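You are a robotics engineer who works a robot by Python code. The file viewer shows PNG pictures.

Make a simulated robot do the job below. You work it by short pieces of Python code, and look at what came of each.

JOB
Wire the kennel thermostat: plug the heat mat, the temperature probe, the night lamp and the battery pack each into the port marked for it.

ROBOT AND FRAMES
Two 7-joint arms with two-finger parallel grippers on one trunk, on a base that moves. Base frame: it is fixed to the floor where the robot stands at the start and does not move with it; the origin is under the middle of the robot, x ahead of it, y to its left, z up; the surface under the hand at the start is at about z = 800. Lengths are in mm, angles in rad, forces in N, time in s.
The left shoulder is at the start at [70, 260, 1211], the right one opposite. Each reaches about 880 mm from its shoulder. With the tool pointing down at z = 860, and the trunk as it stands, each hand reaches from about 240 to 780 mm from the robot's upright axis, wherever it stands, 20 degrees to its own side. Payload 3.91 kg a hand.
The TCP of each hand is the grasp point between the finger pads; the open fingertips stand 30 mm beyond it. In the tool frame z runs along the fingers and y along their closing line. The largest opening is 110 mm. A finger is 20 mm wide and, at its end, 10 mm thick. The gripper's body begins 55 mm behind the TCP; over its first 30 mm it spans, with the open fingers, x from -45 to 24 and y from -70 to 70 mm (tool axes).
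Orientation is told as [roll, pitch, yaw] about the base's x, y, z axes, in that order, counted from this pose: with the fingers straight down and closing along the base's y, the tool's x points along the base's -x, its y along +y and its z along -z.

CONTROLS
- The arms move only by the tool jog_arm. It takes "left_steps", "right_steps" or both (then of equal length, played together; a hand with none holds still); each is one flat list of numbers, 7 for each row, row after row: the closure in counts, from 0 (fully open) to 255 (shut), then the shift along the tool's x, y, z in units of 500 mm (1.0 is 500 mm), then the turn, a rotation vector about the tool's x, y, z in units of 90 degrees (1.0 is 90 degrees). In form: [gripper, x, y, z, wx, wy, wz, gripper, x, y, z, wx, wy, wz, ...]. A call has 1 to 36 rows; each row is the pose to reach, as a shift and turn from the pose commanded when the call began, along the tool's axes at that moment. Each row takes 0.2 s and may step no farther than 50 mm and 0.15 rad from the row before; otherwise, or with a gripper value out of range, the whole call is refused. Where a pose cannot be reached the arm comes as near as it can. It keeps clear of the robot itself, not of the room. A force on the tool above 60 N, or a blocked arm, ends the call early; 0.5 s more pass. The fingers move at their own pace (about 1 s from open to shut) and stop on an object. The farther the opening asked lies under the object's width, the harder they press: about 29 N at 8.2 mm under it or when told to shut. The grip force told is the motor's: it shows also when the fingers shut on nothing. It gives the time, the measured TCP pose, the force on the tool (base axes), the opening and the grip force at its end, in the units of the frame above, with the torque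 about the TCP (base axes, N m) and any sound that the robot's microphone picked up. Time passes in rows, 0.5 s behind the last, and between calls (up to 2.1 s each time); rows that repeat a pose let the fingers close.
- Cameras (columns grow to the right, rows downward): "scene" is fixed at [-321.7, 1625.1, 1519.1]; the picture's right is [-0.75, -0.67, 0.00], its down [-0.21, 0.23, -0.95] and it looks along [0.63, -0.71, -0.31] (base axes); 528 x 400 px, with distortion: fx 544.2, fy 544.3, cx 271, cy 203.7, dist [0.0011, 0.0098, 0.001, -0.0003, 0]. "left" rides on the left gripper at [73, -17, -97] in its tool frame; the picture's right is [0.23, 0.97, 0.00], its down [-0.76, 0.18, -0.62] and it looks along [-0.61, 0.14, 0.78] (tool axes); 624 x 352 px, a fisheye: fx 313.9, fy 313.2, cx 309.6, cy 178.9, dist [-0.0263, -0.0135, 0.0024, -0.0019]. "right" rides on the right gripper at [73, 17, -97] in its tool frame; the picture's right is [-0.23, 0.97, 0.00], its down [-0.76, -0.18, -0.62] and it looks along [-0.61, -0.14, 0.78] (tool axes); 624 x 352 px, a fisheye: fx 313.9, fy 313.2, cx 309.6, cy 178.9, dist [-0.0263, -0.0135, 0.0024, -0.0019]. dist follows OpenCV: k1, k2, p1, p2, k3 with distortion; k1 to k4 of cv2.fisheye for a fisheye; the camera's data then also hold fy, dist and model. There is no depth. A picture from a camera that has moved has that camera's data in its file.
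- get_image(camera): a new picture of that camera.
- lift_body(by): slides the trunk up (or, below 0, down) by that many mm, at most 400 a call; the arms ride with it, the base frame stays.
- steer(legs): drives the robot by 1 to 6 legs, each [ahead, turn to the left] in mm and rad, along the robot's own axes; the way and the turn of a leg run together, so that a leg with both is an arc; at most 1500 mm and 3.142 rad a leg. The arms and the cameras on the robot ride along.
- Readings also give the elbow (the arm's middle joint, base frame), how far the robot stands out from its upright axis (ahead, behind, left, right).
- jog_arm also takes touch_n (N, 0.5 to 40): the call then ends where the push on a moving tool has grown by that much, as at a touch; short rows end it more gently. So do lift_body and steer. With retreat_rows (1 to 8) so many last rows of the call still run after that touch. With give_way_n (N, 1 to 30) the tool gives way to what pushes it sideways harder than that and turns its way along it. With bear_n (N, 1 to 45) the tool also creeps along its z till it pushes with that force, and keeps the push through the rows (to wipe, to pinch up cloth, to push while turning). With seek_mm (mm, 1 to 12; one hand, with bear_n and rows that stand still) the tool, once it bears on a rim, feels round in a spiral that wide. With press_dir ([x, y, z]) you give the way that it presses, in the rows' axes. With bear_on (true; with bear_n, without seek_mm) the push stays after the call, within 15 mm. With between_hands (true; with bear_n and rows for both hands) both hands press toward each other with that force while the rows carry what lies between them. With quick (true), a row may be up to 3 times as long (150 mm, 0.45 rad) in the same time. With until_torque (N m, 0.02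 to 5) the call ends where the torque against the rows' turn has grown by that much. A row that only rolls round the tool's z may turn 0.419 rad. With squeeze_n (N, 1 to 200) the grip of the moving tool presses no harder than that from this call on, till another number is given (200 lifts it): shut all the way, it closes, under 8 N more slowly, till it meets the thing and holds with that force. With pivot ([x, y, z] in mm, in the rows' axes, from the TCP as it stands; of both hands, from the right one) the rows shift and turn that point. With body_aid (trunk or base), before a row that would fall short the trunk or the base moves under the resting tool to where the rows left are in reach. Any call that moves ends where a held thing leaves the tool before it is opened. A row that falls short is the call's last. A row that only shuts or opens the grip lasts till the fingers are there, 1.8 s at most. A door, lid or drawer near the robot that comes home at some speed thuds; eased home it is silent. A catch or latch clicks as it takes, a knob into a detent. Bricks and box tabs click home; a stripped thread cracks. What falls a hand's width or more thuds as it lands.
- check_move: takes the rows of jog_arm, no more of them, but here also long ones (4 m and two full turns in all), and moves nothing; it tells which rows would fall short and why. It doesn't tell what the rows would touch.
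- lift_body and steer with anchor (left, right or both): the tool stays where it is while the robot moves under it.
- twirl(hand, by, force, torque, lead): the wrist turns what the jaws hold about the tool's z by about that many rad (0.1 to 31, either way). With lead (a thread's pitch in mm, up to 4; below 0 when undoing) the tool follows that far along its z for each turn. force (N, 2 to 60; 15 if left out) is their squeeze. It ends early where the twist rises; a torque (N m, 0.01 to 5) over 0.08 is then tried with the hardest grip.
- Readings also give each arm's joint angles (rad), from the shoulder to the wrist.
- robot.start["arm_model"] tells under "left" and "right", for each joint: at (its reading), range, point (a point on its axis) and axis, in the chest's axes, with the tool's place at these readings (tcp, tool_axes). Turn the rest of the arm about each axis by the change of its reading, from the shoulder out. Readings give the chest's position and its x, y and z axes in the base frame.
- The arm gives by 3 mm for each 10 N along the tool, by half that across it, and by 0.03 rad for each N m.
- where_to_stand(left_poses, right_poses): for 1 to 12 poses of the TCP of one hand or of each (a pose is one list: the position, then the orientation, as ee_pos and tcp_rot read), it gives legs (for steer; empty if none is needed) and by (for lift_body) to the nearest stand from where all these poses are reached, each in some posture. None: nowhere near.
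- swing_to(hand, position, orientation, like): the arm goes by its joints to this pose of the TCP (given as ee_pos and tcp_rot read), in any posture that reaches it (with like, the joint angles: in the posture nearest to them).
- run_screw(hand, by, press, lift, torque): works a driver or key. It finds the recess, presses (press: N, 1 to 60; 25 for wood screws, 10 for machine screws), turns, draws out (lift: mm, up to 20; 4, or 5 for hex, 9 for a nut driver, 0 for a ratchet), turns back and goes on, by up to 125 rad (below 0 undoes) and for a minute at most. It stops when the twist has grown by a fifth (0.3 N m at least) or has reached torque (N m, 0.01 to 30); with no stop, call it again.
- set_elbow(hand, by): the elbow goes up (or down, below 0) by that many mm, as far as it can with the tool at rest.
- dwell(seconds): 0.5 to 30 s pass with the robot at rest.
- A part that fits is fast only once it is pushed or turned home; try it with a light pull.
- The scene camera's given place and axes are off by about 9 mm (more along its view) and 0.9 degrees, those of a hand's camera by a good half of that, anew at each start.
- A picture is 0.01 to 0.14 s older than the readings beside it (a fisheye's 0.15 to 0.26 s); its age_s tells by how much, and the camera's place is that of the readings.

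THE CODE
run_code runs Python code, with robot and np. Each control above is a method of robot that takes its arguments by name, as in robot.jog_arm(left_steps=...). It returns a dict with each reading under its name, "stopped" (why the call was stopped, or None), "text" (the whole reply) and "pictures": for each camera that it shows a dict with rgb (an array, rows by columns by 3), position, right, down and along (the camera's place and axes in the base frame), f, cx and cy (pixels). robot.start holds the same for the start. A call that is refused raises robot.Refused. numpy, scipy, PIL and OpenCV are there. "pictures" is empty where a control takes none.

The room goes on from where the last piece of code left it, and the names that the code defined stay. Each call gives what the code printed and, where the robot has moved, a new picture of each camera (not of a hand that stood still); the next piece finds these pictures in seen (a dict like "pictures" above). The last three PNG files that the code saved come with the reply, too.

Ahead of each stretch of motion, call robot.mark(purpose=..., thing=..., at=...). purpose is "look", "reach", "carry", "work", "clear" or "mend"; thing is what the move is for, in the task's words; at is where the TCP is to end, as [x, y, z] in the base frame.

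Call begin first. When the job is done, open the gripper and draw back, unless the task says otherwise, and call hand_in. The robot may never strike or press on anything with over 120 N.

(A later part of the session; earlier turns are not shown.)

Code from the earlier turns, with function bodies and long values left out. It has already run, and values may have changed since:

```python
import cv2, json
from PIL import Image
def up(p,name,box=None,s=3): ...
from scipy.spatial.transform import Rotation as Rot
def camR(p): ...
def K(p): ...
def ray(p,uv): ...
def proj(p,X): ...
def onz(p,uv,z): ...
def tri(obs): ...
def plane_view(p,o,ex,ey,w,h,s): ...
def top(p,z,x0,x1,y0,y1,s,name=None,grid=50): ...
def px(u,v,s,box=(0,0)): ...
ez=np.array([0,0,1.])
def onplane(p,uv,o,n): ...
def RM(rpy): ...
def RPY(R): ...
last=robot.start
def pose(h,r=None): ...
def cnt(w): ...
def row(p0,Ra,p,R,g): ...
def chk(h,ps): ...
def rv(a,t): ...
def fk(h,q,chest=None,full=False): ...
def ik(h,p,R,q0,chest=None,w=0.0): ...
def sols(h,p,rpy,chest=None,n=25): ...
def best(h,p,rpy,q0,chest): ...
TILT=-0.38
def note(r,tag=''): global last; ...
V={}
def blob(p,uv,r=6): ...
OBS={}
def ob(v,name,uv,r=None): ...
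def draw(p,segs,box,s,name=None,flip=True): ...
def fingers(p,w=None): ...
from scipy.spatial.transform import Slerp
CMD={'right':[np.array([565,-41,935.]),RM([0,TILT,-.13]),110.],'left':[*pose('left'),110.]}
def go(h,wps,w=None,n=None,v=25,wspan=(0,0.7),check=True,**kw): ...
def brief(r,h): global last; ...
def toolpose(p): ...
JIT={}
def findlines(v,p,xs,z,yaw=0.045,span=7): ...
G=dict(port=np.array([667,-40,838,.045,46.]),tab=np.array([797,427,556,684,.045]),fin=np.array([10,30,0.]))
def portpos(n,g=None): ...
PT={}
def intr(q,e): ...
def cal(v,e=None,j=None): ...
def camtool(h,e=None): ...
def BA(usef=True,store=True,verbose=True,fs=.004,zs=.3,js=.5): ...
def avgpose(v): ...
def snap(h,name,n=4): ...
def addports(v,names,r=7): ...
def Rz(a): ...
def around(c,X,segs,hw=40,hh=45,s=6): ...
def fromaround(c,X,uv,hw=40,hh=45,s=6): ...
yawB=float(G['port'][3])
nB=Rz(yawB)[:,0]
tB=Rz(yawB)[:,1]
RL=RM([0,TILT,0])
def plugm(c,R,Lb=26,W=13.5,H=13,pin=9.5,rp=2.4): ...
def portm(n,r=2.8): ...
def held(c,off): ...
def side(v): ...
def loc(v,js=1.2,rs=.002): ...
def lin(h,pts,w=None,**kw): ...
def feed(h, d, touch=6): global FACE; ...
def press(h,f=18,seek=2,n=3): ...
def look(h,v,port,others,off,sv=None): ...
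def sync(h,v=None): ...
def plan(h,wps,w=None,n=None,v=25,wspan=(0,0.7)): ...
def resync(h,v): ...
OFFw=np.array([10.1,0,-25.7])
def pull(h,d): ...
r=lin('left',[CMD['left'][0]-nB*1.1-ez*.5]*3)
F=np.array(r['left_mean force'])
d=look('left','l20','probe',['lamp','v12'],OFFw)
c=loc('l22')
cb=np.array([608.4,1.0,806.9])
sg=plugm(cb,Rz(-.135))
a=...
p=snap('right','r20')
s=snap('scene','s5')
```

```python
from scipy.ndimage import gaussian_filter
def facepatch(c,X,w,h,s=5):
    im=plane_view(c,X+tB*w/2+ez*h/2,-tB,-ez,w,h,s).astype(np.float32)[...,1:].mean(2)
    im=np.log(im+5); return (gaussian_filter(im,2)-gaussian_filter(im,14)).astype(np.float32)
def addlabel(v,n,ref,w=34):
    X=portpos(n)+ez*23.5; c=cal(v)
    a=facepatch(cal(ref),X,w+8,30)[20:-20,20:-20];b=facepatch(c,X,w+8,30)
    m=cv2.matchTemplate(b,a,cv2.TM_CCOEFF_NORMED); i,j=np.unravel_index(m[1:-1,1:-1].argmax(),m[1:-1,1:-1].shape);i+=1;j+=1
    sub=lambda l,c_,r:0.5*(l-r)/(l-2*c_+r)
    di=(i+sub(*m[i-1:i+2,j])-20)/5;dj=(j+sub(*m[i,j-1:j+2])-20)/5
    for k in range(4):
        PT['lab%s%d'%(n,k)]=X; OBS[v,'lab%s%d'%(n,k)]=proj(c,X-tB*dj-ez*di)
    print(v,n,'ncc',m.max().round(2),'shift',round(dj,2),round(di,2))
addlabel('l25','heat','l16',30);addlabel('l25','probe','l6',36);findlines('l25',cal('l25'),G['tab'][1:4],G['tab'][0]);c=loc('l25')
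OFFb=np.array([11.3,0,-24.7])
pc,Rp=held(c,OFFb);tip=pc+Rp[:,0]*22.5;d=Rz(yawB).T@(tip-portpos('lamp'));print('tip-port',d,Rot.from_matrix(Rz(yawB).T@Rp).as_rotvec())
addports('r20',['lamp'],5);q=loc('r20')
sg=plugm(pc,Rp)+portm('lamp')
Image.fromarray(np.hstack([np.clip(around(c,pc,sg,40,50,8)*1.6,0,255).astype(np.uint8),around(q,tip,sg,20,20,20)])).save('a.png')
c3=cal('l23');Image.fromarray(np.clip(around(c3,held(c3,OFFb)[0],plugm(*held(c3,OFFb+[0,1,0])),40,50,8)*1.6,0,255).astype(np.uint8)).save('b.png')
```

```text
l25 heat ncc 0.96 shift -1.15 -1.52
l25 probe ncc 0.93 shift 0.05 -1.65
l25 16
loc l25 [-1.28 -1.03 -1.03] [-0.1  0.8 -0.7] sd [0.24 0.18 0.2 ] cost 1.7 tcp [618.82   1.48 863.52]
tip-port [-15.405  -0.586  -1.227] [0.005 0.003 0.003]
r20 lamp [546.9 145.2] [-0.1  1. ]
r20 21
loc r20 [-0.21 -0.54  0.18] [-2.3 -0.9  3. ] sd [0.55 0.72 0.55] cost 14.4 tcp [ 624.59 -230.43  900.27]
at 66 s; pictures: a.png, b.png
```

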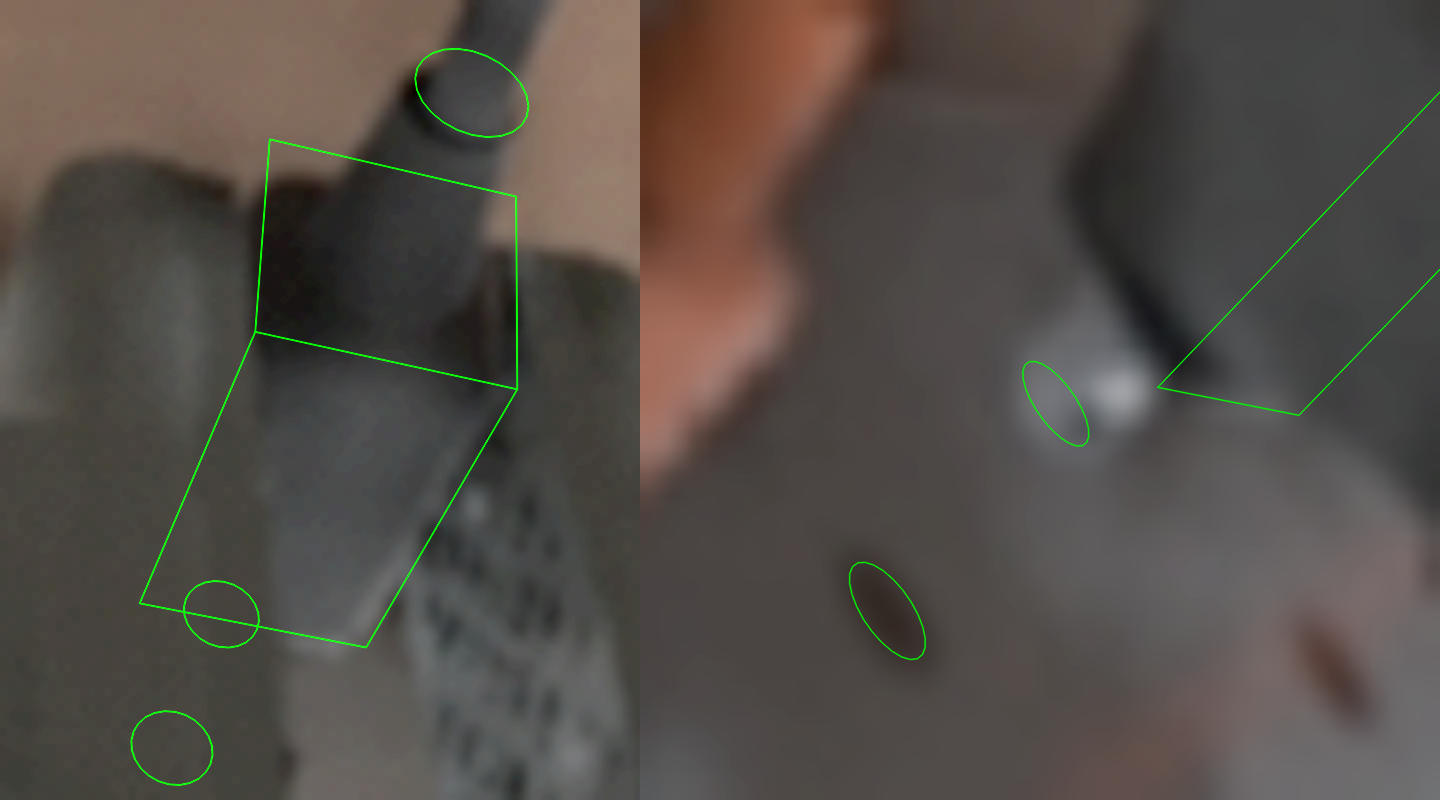

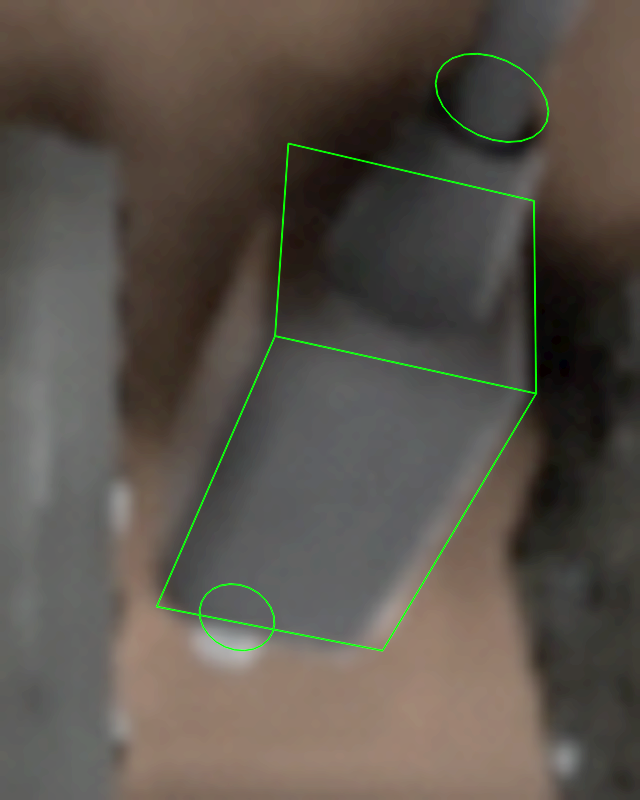

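```python
def look2(h,v,port,labs,off,sv=None):
    snap(h,v);resync(h,v)
    for n,ref,w in labs: addlabel(v,n,ref,w)
    findlines(v,cal(v),G['tab'][1:4],G['tab'][0]);c=loc(v)
    pc,Rp=held(c,off);tip=pc+Rp[:,0]*22.5;d=Rz(yawB).T@(tip-portpos(port));print('tip-port',d,'rot',Rot.from_matrix(Rz(yawB).T@Rp).as_rotvec())
    ims=[around(c,pc,plugm(pc,Rp)+portm(port),40,50,8)]
    if sv:
        snap('right',sv); JIT[sv]=JIT['r7']; ims.append(around(cal(sv),tip,[],40,40,10))
    Image.fromarray(np.clip(np.hstack(ims)*1.4,0,255).astype(np.uint8)).save('a.png'); return d
LB=[('heat','l16',30),('probe','l6',36)]
robot.mark(purpose='work',thing='night lamp plug',at=(portpos('lamp')-nB*26.2+ez*24.7).tolist())
feed('left',[-15.3,-0.7,-1.0],touch=5)
d=look2('left','l26','lamp',LB,OFFb,'r21')
if d[0]>1.2 and np.hypot(d[1],d[2])<0.8:
    press('left',20,None,10)
    d=look2('left','l27','lamp',LB,OFFb,'r22')
```

```text
t 68.7 stopped stopped in row 9 (left hand): the force on the tool changed by as much as was asked; the commanded pose now lies on the row's line, as far along as the tool got left [636.4, 3.2, 865.0] [-0.001, -0.371, 0.055] F [2.2, -2.9, -2.6] T [-0.06, 0.02, -0.03] w 13.1 28.9 q [0.63, -0.19, -0.613, 1.056, 0.103, -1.388, 0.59] el [306.7, 175.1, 1037.9] chest [0.2, -0.8, 1321.0]
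   >> left joints allow a turn about the tool's z of: [6.109, -0.524]
   >> stopped in row 9 (left hand): the force on the tool changed by as much as was asked; the commanded pose now lies on the row's line, as far along as the tool got
depth etc [ 1.226 -0.822 -0.736]
l26 cam-tcp [635.5   4.2 865.9] [ 0.001 -0.371  0.057] cmd [636.4   4.  865.7] [ 0.   -0.38  0.06] fk [636.1   3.5 865.7]
l26 heat ncc 0.96 shift -0.24 -0.69
l26 probe ncc 0.93 shift -0.46 -0.59
l26 13
loc l26 [ 0.08 -0.22 -0.68] [ 1.   0.1 -1.2] sd [0.26 0.16 0.19] cost 31.3 tcp [636.05   3.48 864.75]
tip-port [ 1.762  0.128 -0.192] rot [ 0.002  0.009 -0.003]
r21 cam-tcp [ 624.3 -229.4  900.3] [-0.001 -0.383  0.4  ] cmd [ 625. -230.  900.] [ 0.   -0.38  0.4 ] fk [ 623.9 -229.8  900.9]
t 70.8 stopped None left [642.6, 4.7, 865.1] [0.004, -0.354, 0.058] F [-21.0, -1.3, -0.8] T [-0.03, 0.38, 0.04] w 13.1 29.3 q [0.661, -0.211, -0.583, 0.986, 0.089, -1.372, 0.581] el [313.7, 163.9, 1046.0] chest [-4.0, 0.3, 1321.8]
   >> left_mean force: [-13.32, -0.88, -1.17]
   >> right_mean force: [-0.08, 0.1, -0.39]
   >> left joints allow a turn about the tool's z of: [6.109, -0.349]
   >> heard: snap
depth etc [ 7.504  0.307 -0.636]
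l27 cam-tcp [643.4   5.2 865.3] [ 0.007 -0.354  0.058] cmd [642.6   4.7 865.1] [ 0.   -0.38  0.06] fk [640.1   3.8 865.2]
l27 heat ncc 0.96 shift -1.36 -0.4
l27 probe ncc 0.93 shift -0.77 -0.35
l27 11
loc l27 [-0.55 -1.28 -0.08] [ 0.1  1.  -0.6] sd [0.26 0.16 0.19] cost 9.5 tcp [642.43   3.68 865.13]
tip-port [ 7.696  0.162 -0.413] rot [0.007 0.027 0.   ]
r22 cam-tcp [ 621.9 -230.9  901.9] [-0.004 -0.386  0.401] cmd [ 625. -230.  900.] [ 0.   -0.38  0.4 ] fk [ 619.7 -228.7  901.7]
at 71 s; pictures: scene, left, a.png
```

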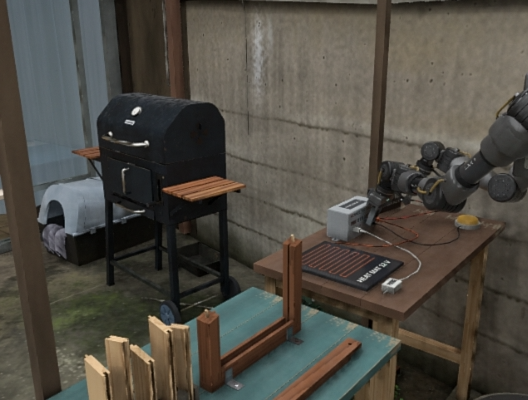

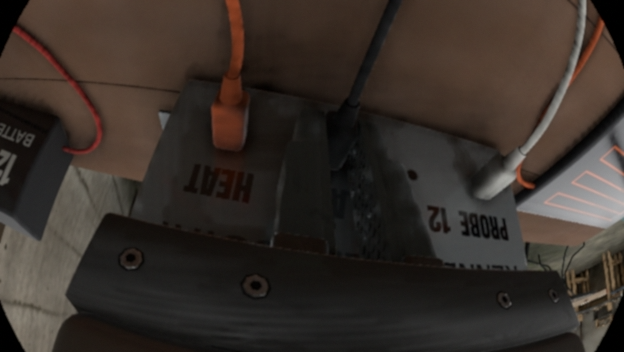

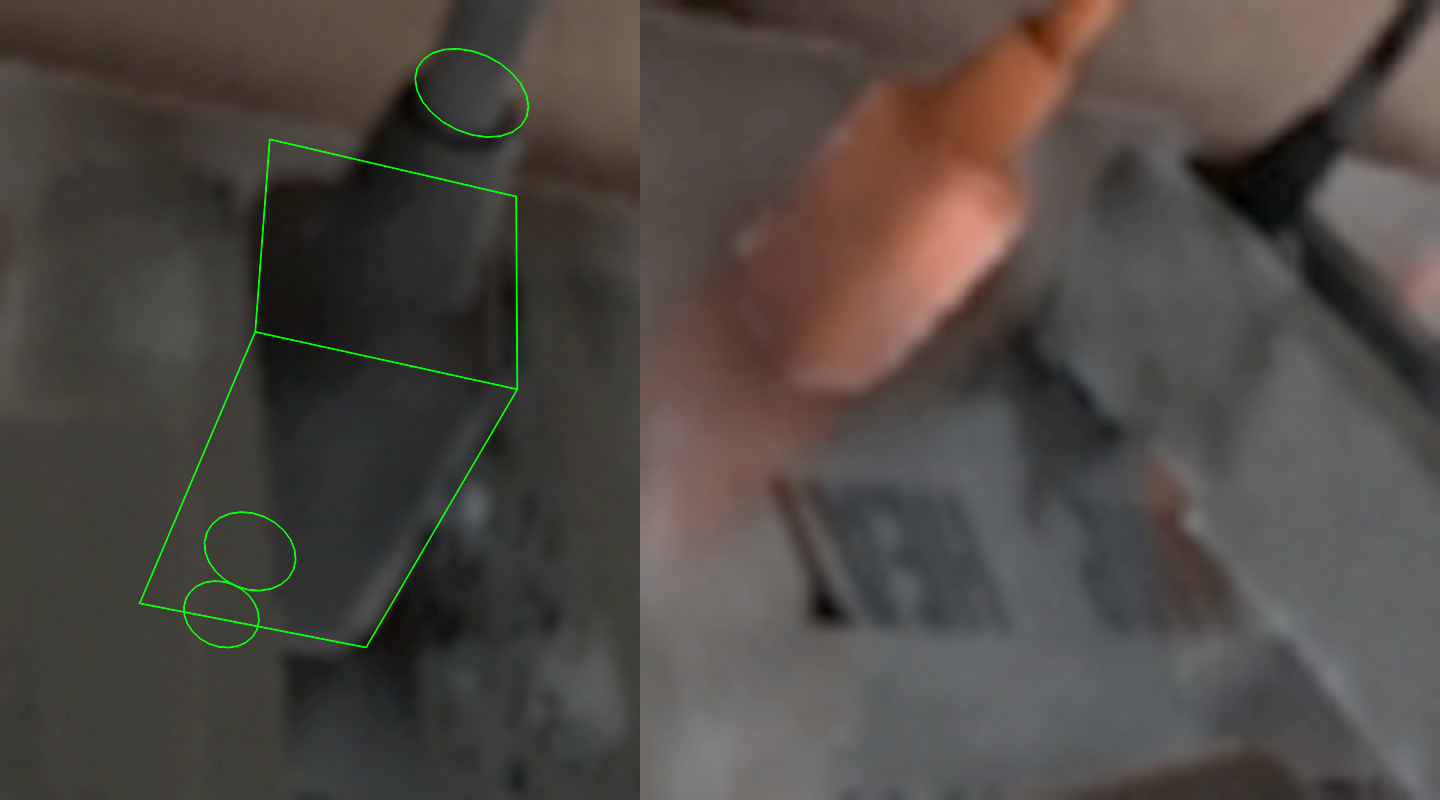

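```python
pull('left',11.0)
F=np.array(last['left_mean force'])
d=look2('left','l28','lamp',LB,OFFb)
if F[0]>2.5 and d[0]>7:
    N=cal('l28')['tcp'];CMD['left'][0]=N-F/2.5
    robot.mark(purpose='clear',thing='night lamp plug',at=[585,280,925])
    lin('left',[N]*2,w=26)
    T=portpos('v12')-nB*(32+15)+ez*24.8
    rl,el=plan('left',[([630,4,905],None),([595,130,925],None),([585,280,925],[0,TILT,-.35])],n=13)
    rr,er=plan('right',[([575,-110,912],[0,TILT,.25]),([578,35,900],[0,TILT,yawB]),(T,None)],n=22)
    rl=rl+rl[-7:]*9
    ck=robot.check_move(left_steps=rl,right_steps=rr)['text'];print(ck)
    if 'every row' in ck:
        robot.mark(purpose='carry',thing='battery pack plug',at=T.tolist())
        r=robot.jog_arm(left_steps=rl,right_steps=rr);brief(r,'left');brief(r,'right');CMD['left']=el;CMD['right']=er
        up(snap('right','r23'),'a.png',None,2.5);up(snap('left','l29'),'b.png',None,2.5);up(snap('scene','s6'),'c.png',(270,140,528,310),5)
```

```text
t 72.1 stopped None left [641.2, 3.7, 865.3] [-0.003, -0.38, 0.058] F [6.3, -1.5, -5.4] T [-0.03, 0.0, -0.02] w 13.1 28.8 q [0.639, -0.194, -0.611, 1.038, 0.106, -1.372, 0.588] el [310.3, 169.8, 1043.3] chest [2.1, -1.4, 1321.0]
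   >> left_mean force: [5.96, -1.46, -5.17]
   >> right_mean force: [-0.03, -0.1, -0.34]
   >> left joints allow a turn about the tool's z of: [6.109, -0.524]
l28 cam-tcp [641.4   4.9 864.5] [-0.    -0.378  0.06 ] cmd [638.8   4.3 867.4] [ 0.   -0.38  0.06] fk [642.4   2.3 866.2]
l28 heat ncc 0.96 shift -0.45 -0.24
l28 probe ncc 0.92 shift -1.14 -0.06
l28 10
loc l28 [ 0.47 -0.47 -0.41] [ 0.8  0.4 -1.2] sd [0.27 0.16 0.19] cost 0.6 tcp [641.75   3.83 864.49]
tip-port [ 7.644  0.163 -0.229] rot [ 0.     0.002 -0.001]
t 73.1 stopped None left [641.9, 3.4, 864.0] [-0.003, -0.38, 0.058] F [-0.4, 0.1, -0.4] T [0.01, 0.02, -0.03] w 25.7 0.0 q [0.641, -0.195, -0.611, 1.026, 0.105, -1.365, 0.588] el [311.3, 167.1, 1042.3] chest [0.9, 0.6, 1320.6]
   >> left joints allow a turn about the tool's z of: [6.109, -0.349]
every row is in reach
t 77.8 stopped None left [584.6, 278.8, 923.8] [-0.005, -0.379, -0.346] F [-1.0, -1.2, 0.7] T [0.01, -0.04, 0.0] w 25.7 0.1 q [0.405, -0.148, 0.337, 1.703, -0.183, -1.745, -0.473] el [245.0, 216.9, 985.2] chest [1.3, 0.5, 1320.8]
   >> left joints allow a turn about the tool's z of: [2.269, -4.363]
   >> right joints allow a turn about the tool's z of: [0.0, -5.934]
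t 77.8 stopped None right [615.0, 48.1, 865.2] [0.0, -0.387, 0.067] F [0.5, 0.6, 0.0] T [-0.05, -0.01, -0.02] w 13.0 28.9 q [0.632, -0.239, -0.688, 1.03, 0.03, -1.356, 0.628] el [303.2, -153.2, 1041.6] chest [1.3, 0.5, 1320.8]
   >> left joints allow a turn about the tool's z of: [2.269, -4.363]
   >> right joints allow a turn about the tool's z of: [0.0, -5.934]
r23 cam-tcp [616.5  47.9 866. ] [-0.004 -0.383  0.067] cmd [618.2  48.4 864.7] [ 0.   -0.38  0.06] fk [617.9  49.3 865.1]
l29 cam-tcp [585.8 280.1 925.4] [-0.004 -0.379 -0.342] cmd [585. 280. 925.] [-0.   -0.38 -0.35] fk [586.3 279.9 924.6]
at 78 s; pictures: scene, right, left, a.png, b.png, c.png
```

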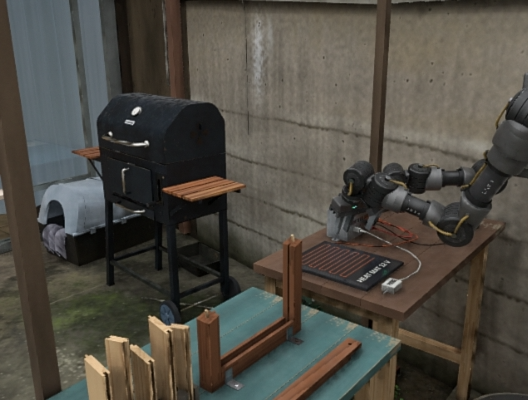

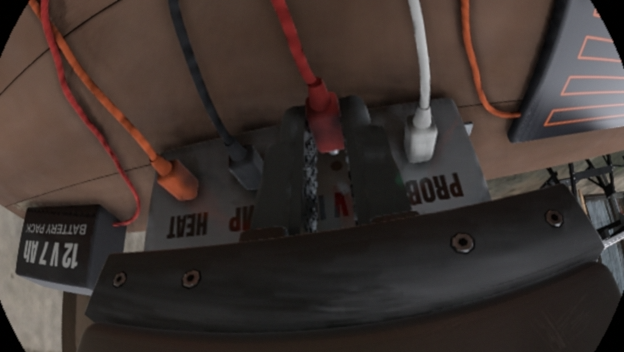

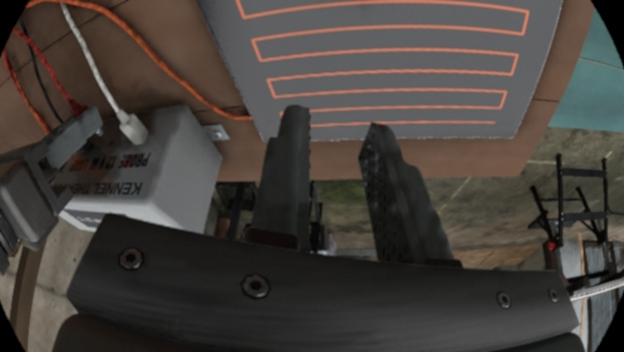

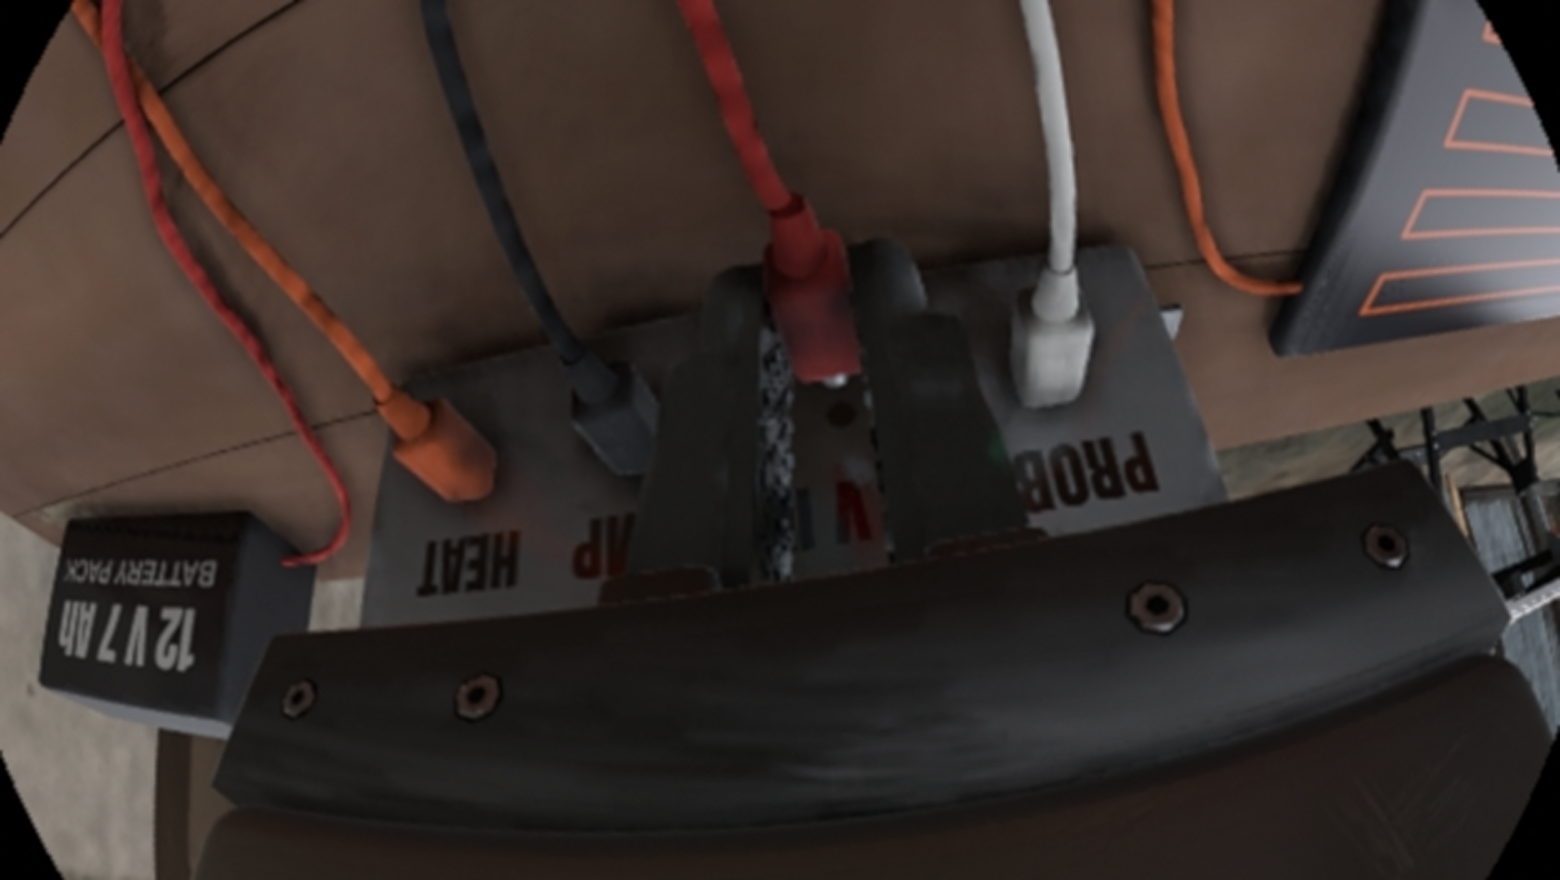

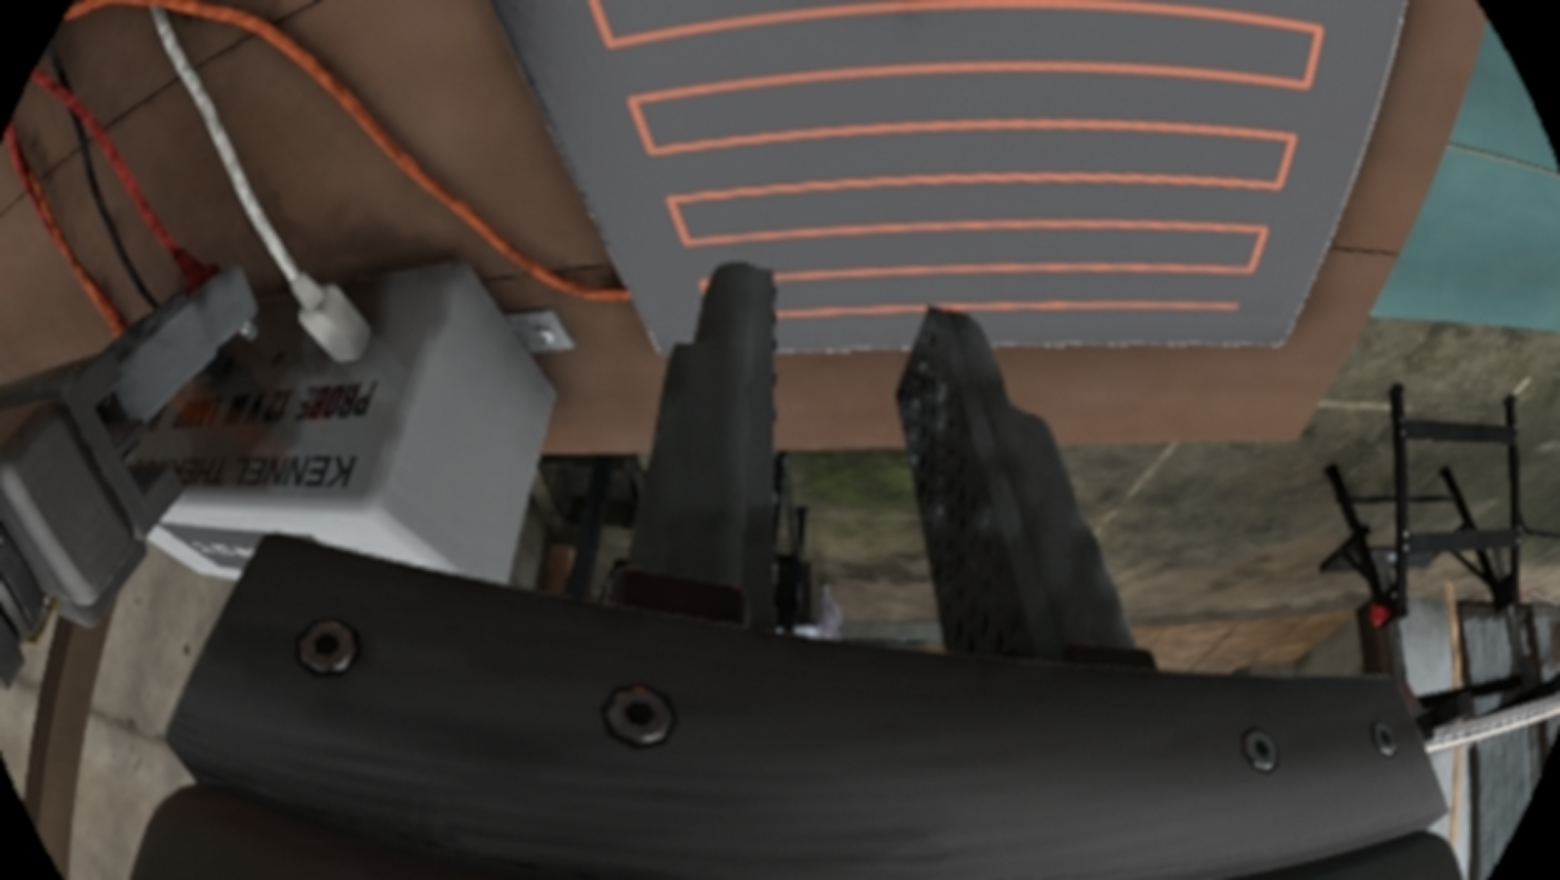

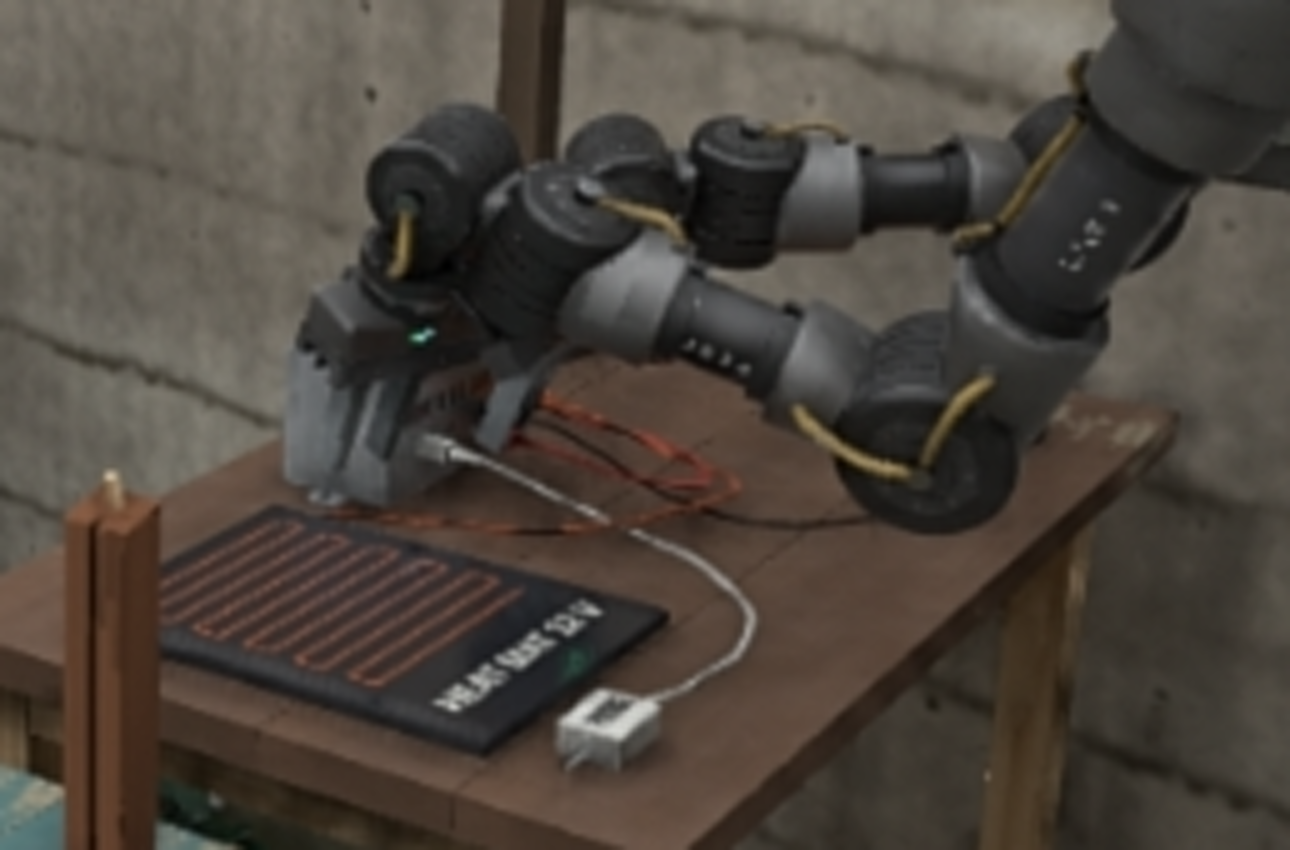

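```python
resync('right','r23');addports('r23',['v12'],9);addlabel('r23','heat','l16',30);c=loc('r23')
OFFr=np.array([8.9,0,-24.7])
pc,Rp=held(c,OFFr);tip=pc+Rp[:,0]*22.5;d=Rz(yawB).T@(tip-portpos('v12'));print('tip-port',d,Rot.from_matrix(Rz(yawB).T@Rp).as_rotvec())
addports('l29',['v12'],5);q=loc('l29')
sg=plugm(pc,Rp)+portm('v12')
Image.fromarray(np.clip(np.hstack([around(c,pc+nB*5,sg,40,50,8),around(q,tip,sg,20,20,20)])*1.5,0,255).astype(np.uint8)).save('a.png')
Image.fromarray(np.hstack([draw(V[v],[],(295,70,365,170),7) for v in('r3','r4','r23')])).save('b.png')
```

```text
r23 v12 [336.7 165.2] [-1.6 -0.7]
r23 17
r23 heat ncc 0.98 shift 0.67 0.73
loc r23 [-0.54  0.86  0.84] [-1.8 -0.6  0.3] sd [0.33 0.15 0.24] cost 2.0 tcp [615.2   48.87 866.45]
tip-port [-18.426   0.709   1.932] [-0.005 -0.004  0.006]
l29 v12 [110.9 143. ] [-0.4  2.1]
l29 14
loc l29 [-1.18  0.88 -1.18] [ 0.9  0.  -0.8] sd [0.6  0.63 0.58] cost 10.2 tcp [583.94 280.52 923.55]
at 78 s; pictures: a.png, b.png
```

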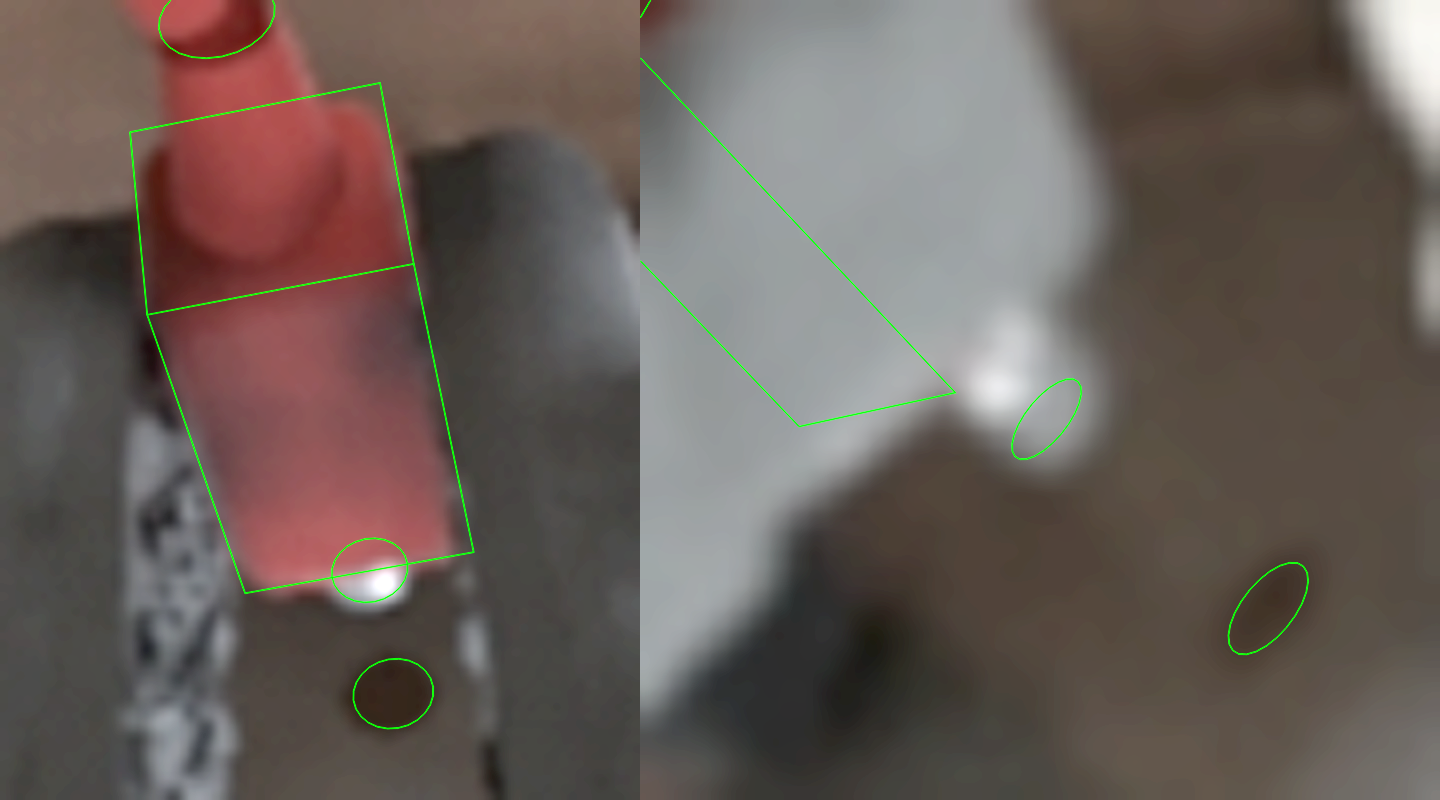

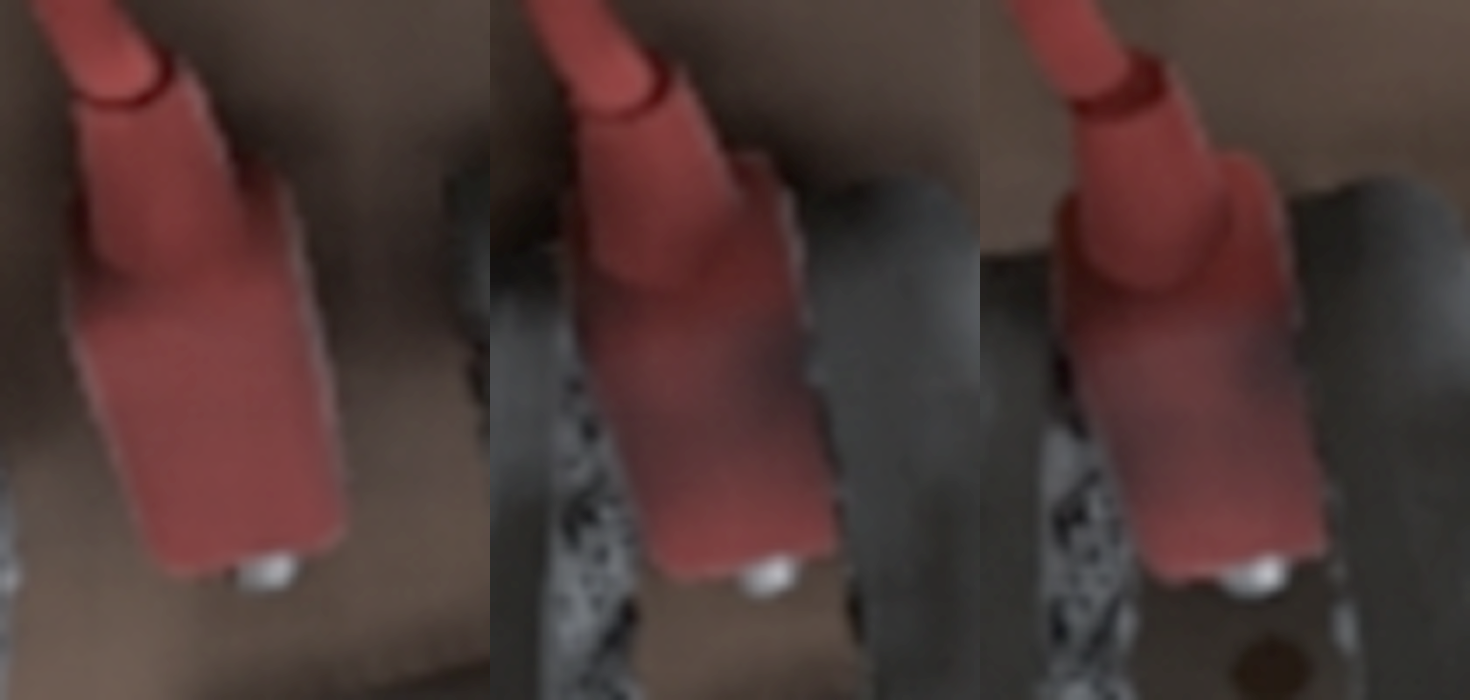

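```python
CMD['right'][0]=np.array([615.4,48.8,866.3])
LR=[('heat','r23',30)]
robot.mark(purpose='work',thing='battery pack plug',at=(portpos('v12')-nB*23.8+ez*24.7).tolist())
feed('right',[-18.2,0.7,1.9],touch=5)
d=look2('right','r24','v12',LR,OFFr)
if d[0]>1.2 and np.hypot(d[1],d[2])<0.8:
    press('right',20,None,10)
    d=look2('right','r25','v12',LR,OFFr)
```

```text
t 79.7 stopped stopped in row 7 (right hand): the force on the tool changed by as much as was asked; the commanded pose now lies on the row's line, as far along as the tool got right [633.1, 49.7, 864.1] [-0.002, -0.389, 0.067] F [0.3, -0.8, 0.7] T [0.0, -0.04, 0.0] w 13.0 28.9 q [0.675, -0.262, -0.658, 0.934, 0.021, -1.306, 0.62] el [314.1, -142.9, 1055.2] chest [0.9, 0.8, 1321.0]
   >> right joints allow a turn about the tool's z of: [0.0, -5.934]
   >> stopped in row 7 (right hand): the force on the tool changed by as much as was asked; the commanded pose now lies on the row's line, as far along as the tool got
depth etc [-0.478  0.546 -0.3  ]
r24 cam-tcp [631.3  49.  864.4] [-0.004 -0.385  0.065] cmd [633.1  49.2 864.4] [ 0.   -0.38  0.06] fk [633.5  50.2 864.2]
r24 heat ncc 0.98 shift 0.79 0.48
r24 15
loc r24 [ 1.19 -0.09 -0.1 ] [-0.1 -0.3  0.5] sd [0.51 0.38 0.33] cost 0.7 tcp [633.37  49.26 864.14]
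tip-port [-0.227 -0.013 -0.334] rot [-0.004 -0.005  0.004]
at 80 s; pictures: scene, right, a.png
```

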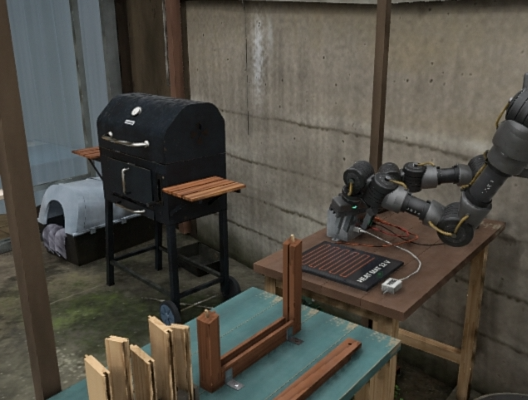

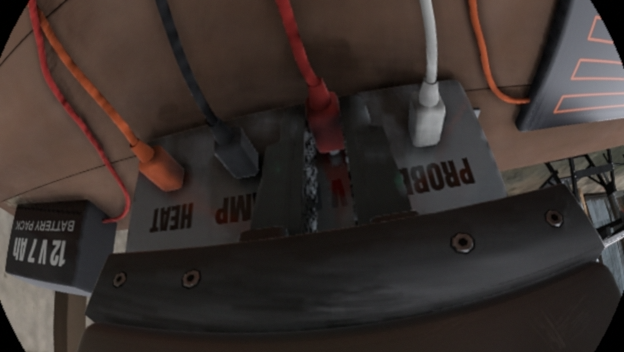

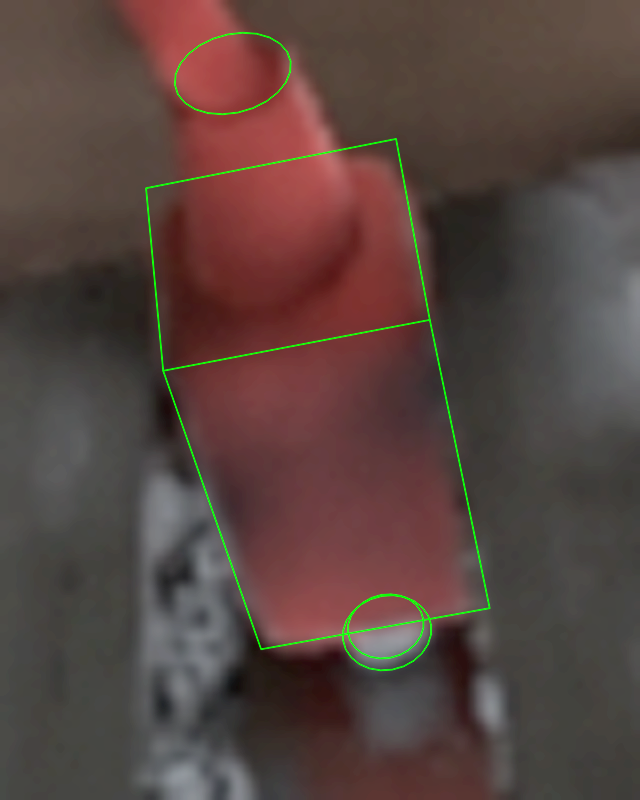

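```python
press('right',20,1.5,3)
d=look2('right','r25','v12',LR,OFFr)
```

```text
t 83.7 stopped stopped in row 3 (right hand): it sank and bears again, or is held from two sides; the commanded pose is now the measured one right [642.9, 49.8, 867.6] [-0.001, -0.312, 0.059] F [-6.1, -3.8, 3.9] T [-0.02, -0.02, -0.05] w 13.0 29.2 q [0.757, -0.3, -0.572, 0.78, -0.094, -1.302, 0.672] el [334.9, -131.8, 1080.3] chest [-1.8, 0.2, 1322.1]
   >> left_mean force: [0.04, 0.01, -0.01]
   >> right_mean force: [-7.56, -0.46, 2.07]
   >> right joints allow a turn about the tool's z of: [0.0, -4.712]
   >> the right tool went since the first touch: [8.0, 0.6, 2.0]
   >> heard: snap
   >> stopped in row 3 (right hand): it sank and bears again, or is held from two sides; the commanded pose is now the measured one
depth etc [9.311 0.063 3.2  ]
r25 cam-tcp [642.7  48.8 866.1] [ 0.    -0.313  0.057] cmd [642.9  49.8 867.6] [ 0.   -0.38  0.06] fk [642.   49.5 866.4]
r25 heat ncc 0.97 shift 1.51 0.11
r25 16
loc r25 [ 0.8   0.68 -0.52] [-1.1 -0.6  1.6] sd [0.5  0.39 0.37] cost 1.3 tcp [643.6   49.99 866.35]
tip-port [ 8.174  0.031 -0.328] rot [-0.001  0.067 -0.001]
at 84 s; pictures: scene, right, a.png
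```

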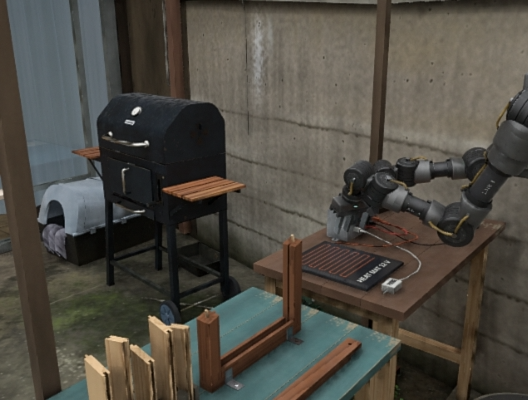

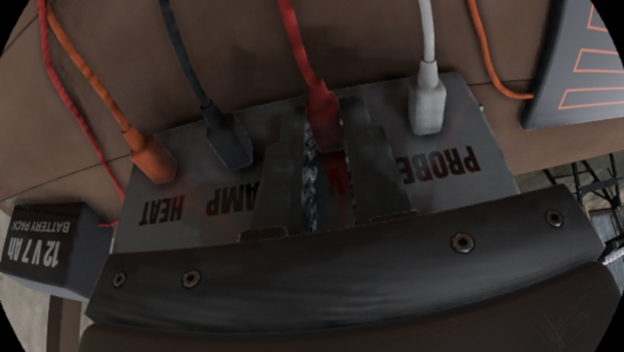

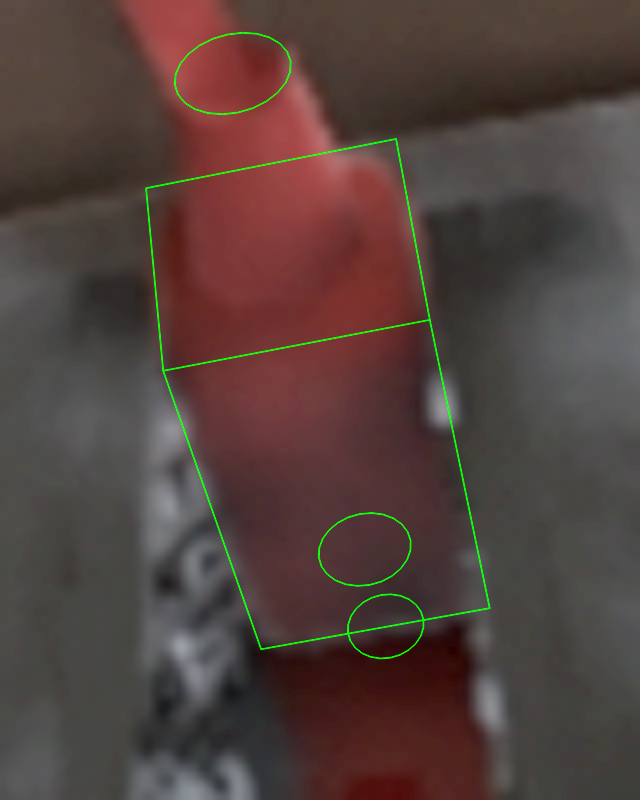

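```python
sync('right','r25')
T0,Rc=CMD['right'][:2]; arm=RL.T@(OFFr+[17,0,0]); RB=RM([0,TILT,yawB]); sl=Slerp([0,1],Rot.from_matrix([Rc,RB]))
rows=[]
for u,b in[(.33,0),(.67,0),(1,0),(1,1.8),(1,3.3),(1,4.3),(1,4.3),(1,4.3)]:
    R_=sl(u).as_matrix();T1=T0+Rc@arm-R_@arm-nB*b; rows+=row(T0,Rc,T1,R_,255)
r=robot.jog_arm(right_steps=[float(x) for x in rows]);brief(r,'right');CMD['right']=[T1,RB,0]
d=look2('right','r26','v12',LR,OFFr)
```

```text
t 85.3 stopped None right [642.6, 50.7, 863.6] [0.005, -0.389, 0.061] F [2.1, -1.1, 4.0] T [0.0, -0.18, -0.03] w 13.0 29.1 q [0.709, -0.26, -0.649, 0.887, -0.059, -1.278, 0.693] el [323.7, -145.8, 1060.5] chest [0.4, -0.5, 1320.6]
   >> left_mean force: [0.36, 0.75, 0.01]
   >> right_mean force: [2.42, -0.62, 4.44]
   >> right joints allow a turn about the tool's z of: [0.0, -5.934]
r26 cam-tcp [641.8  49.6 863. ] [ 0.004 -0.388  0.062] cmd [637.6  49.6 864.7] [ 0.   -0.38  0.06] fk [642.4  48.6 865.3]
r26 heat ncc 0.99 shift -0.89 0.71
r26 14
loc r26 [-0.01 -0.82  0.71] [-0.2 -0.2  0. ] sd [0.8  0.59 0.44] cost 0.4 tcp [642.19  49.35 864.03]
tip-port [ 8.647 -0.257 -0.364] rot [ 0.004 -0.008  0.004]
at 85 s; pictures: scene, right, a.png
```

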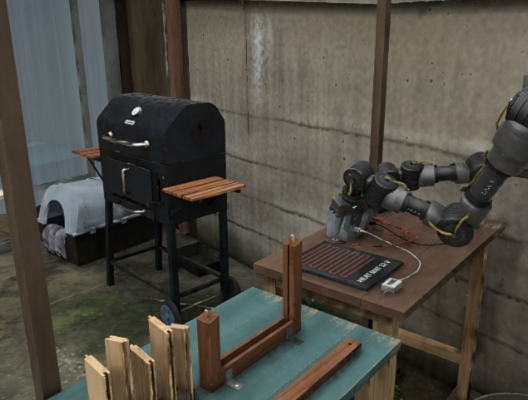

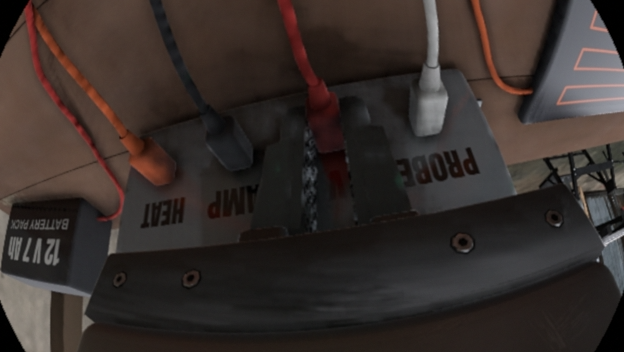

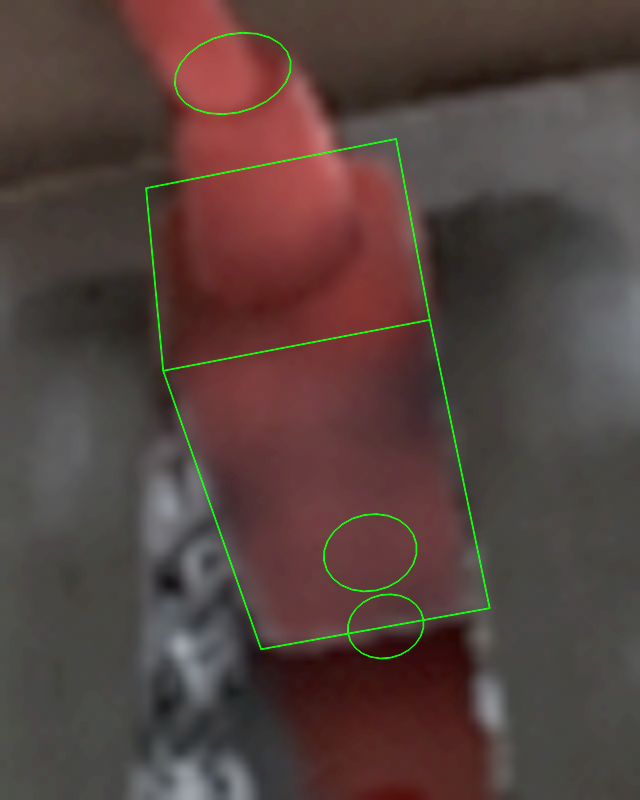

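```python
r=lin('right',[CMD['right'][0]-nB*1.0+ez*1.4]*3)
F=np.array(r['right_mean force']);d=look2('right','r27','v12',LR,OFFr)
if F[0]>3 and d[0]>7.3:
    N=cal('r27')['tcp'];CMD['right'][0]=N-F/2.6
    robot.mark(purpose='clear',thing='battery pack plug',at=[530,-30,1000])
    lin('right',[N]*2,w=25)
    rr,er=plan('right',[([628,48.5,910],None),([530,-30,1000],None)],w=110,n=10,wspan=(0.45,1))
    rl,el=plan('left',[([560,290,1000],[0,TILT,-.2])],w=110,n=10,wspan=(0.2,1))
    ck=robot.check_move(left_steps=rl,right_steps=rr)['text'];print(ck)
    if 'every row' in ck:
        r=robot.jog_arm(left_steps=rl,right_steps=rr);brief(r,'left');brief(r,'right');CMD['left']=el;CMD['right']=er
    up(snap('right','r28')['rgb'][::-1,::-1],'a.png',None,2.5);up(snap('left','l30')['rgb'][::-1,::-1],'b.png',None,2.5);up(snap('scene','s7'),'c.png',(240,160,528,330),5)
```

```text
t 86.0 stopped None right [642.6, 50.6, 863.6] [0.005, -0.389, 0.061] F [5.8, -0.1, 1.5] T [0.03, -0.17, -0.01] w 13.0 28.9 q [0.705, -0.26, -0.649, 0.894, -0.059, -1.281, 0.691] el [323.4, -143.9, 1060.1] chest [1.7, 0.2, 1319.4]
   >> left_mean force: [-0.29, -0.17, 0.2]
   >> right_mean force: [5.61, 0.18, 0.1]
   >> right joints allow a turn about the tool's z of: [0.0, -5.934]
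r27 cam-tcp [641.9  49.6 863. ] [ 0.005 -0.387  0.063] cmd [636.6  49.5 866.1] [ 0.   -0.38  0.06] fk [642.2  50.2 864.2]
r27 heat ncc 0.99 shift -0.86 0.74
r27 14
loc r27 [-0.03 -0.78  0.76] [-0.2 -0.1 -0. ] sd [0.8  0.59 0.44] cost 0.4 tcp [642.2   49.33 864.07]
tip-port [ 8.623 -0.256 -0.351] rot [ 0.004 -0.007  0.005]
t 86.8 stopped None right [639.7, 49.3, 864.5] [0.0, -0.38, 0.066] F [0.6, 0.2, -1.1] T [0.03, 0.01, 0.01] w 25.0 0.0 q [0.71, -0.264, -0.648, 0.883, -0.061, -1.286, 0.691] el [325.3, -143.5, 1064.8] chest [1.2, 0.2, 1319.4]
   >> right joints allow a turn about the tool's z of: [0.0, -5.934]
left hand would fall short: row 5, 6, 7, 8, 9, 10 (row 5: the arm would meet the robot's body; short by 12.0 mm and 0.017 rad; another posture of the arm reaches the last pose; with body_aid the robot looks for a place from which the rows are in reach)
r28 cam-tcp [640.3  49.1 864.4] [ 0.001 -0.379  0.062] cmd [642.2  49.3 864.1] [ 0.   -0.38  0.06] fk [641.3  50.4 863.8]
l30 cam-tcp [585.7 280.  924.6] [-0.005 -0.379 -0.345] cmd [585. 280. 925.] [-0.   -0.38 -0.35] fk [586.  279.7 923.7]
at 87 s; pictures: scene, right, a.png, b.png, c.png
```

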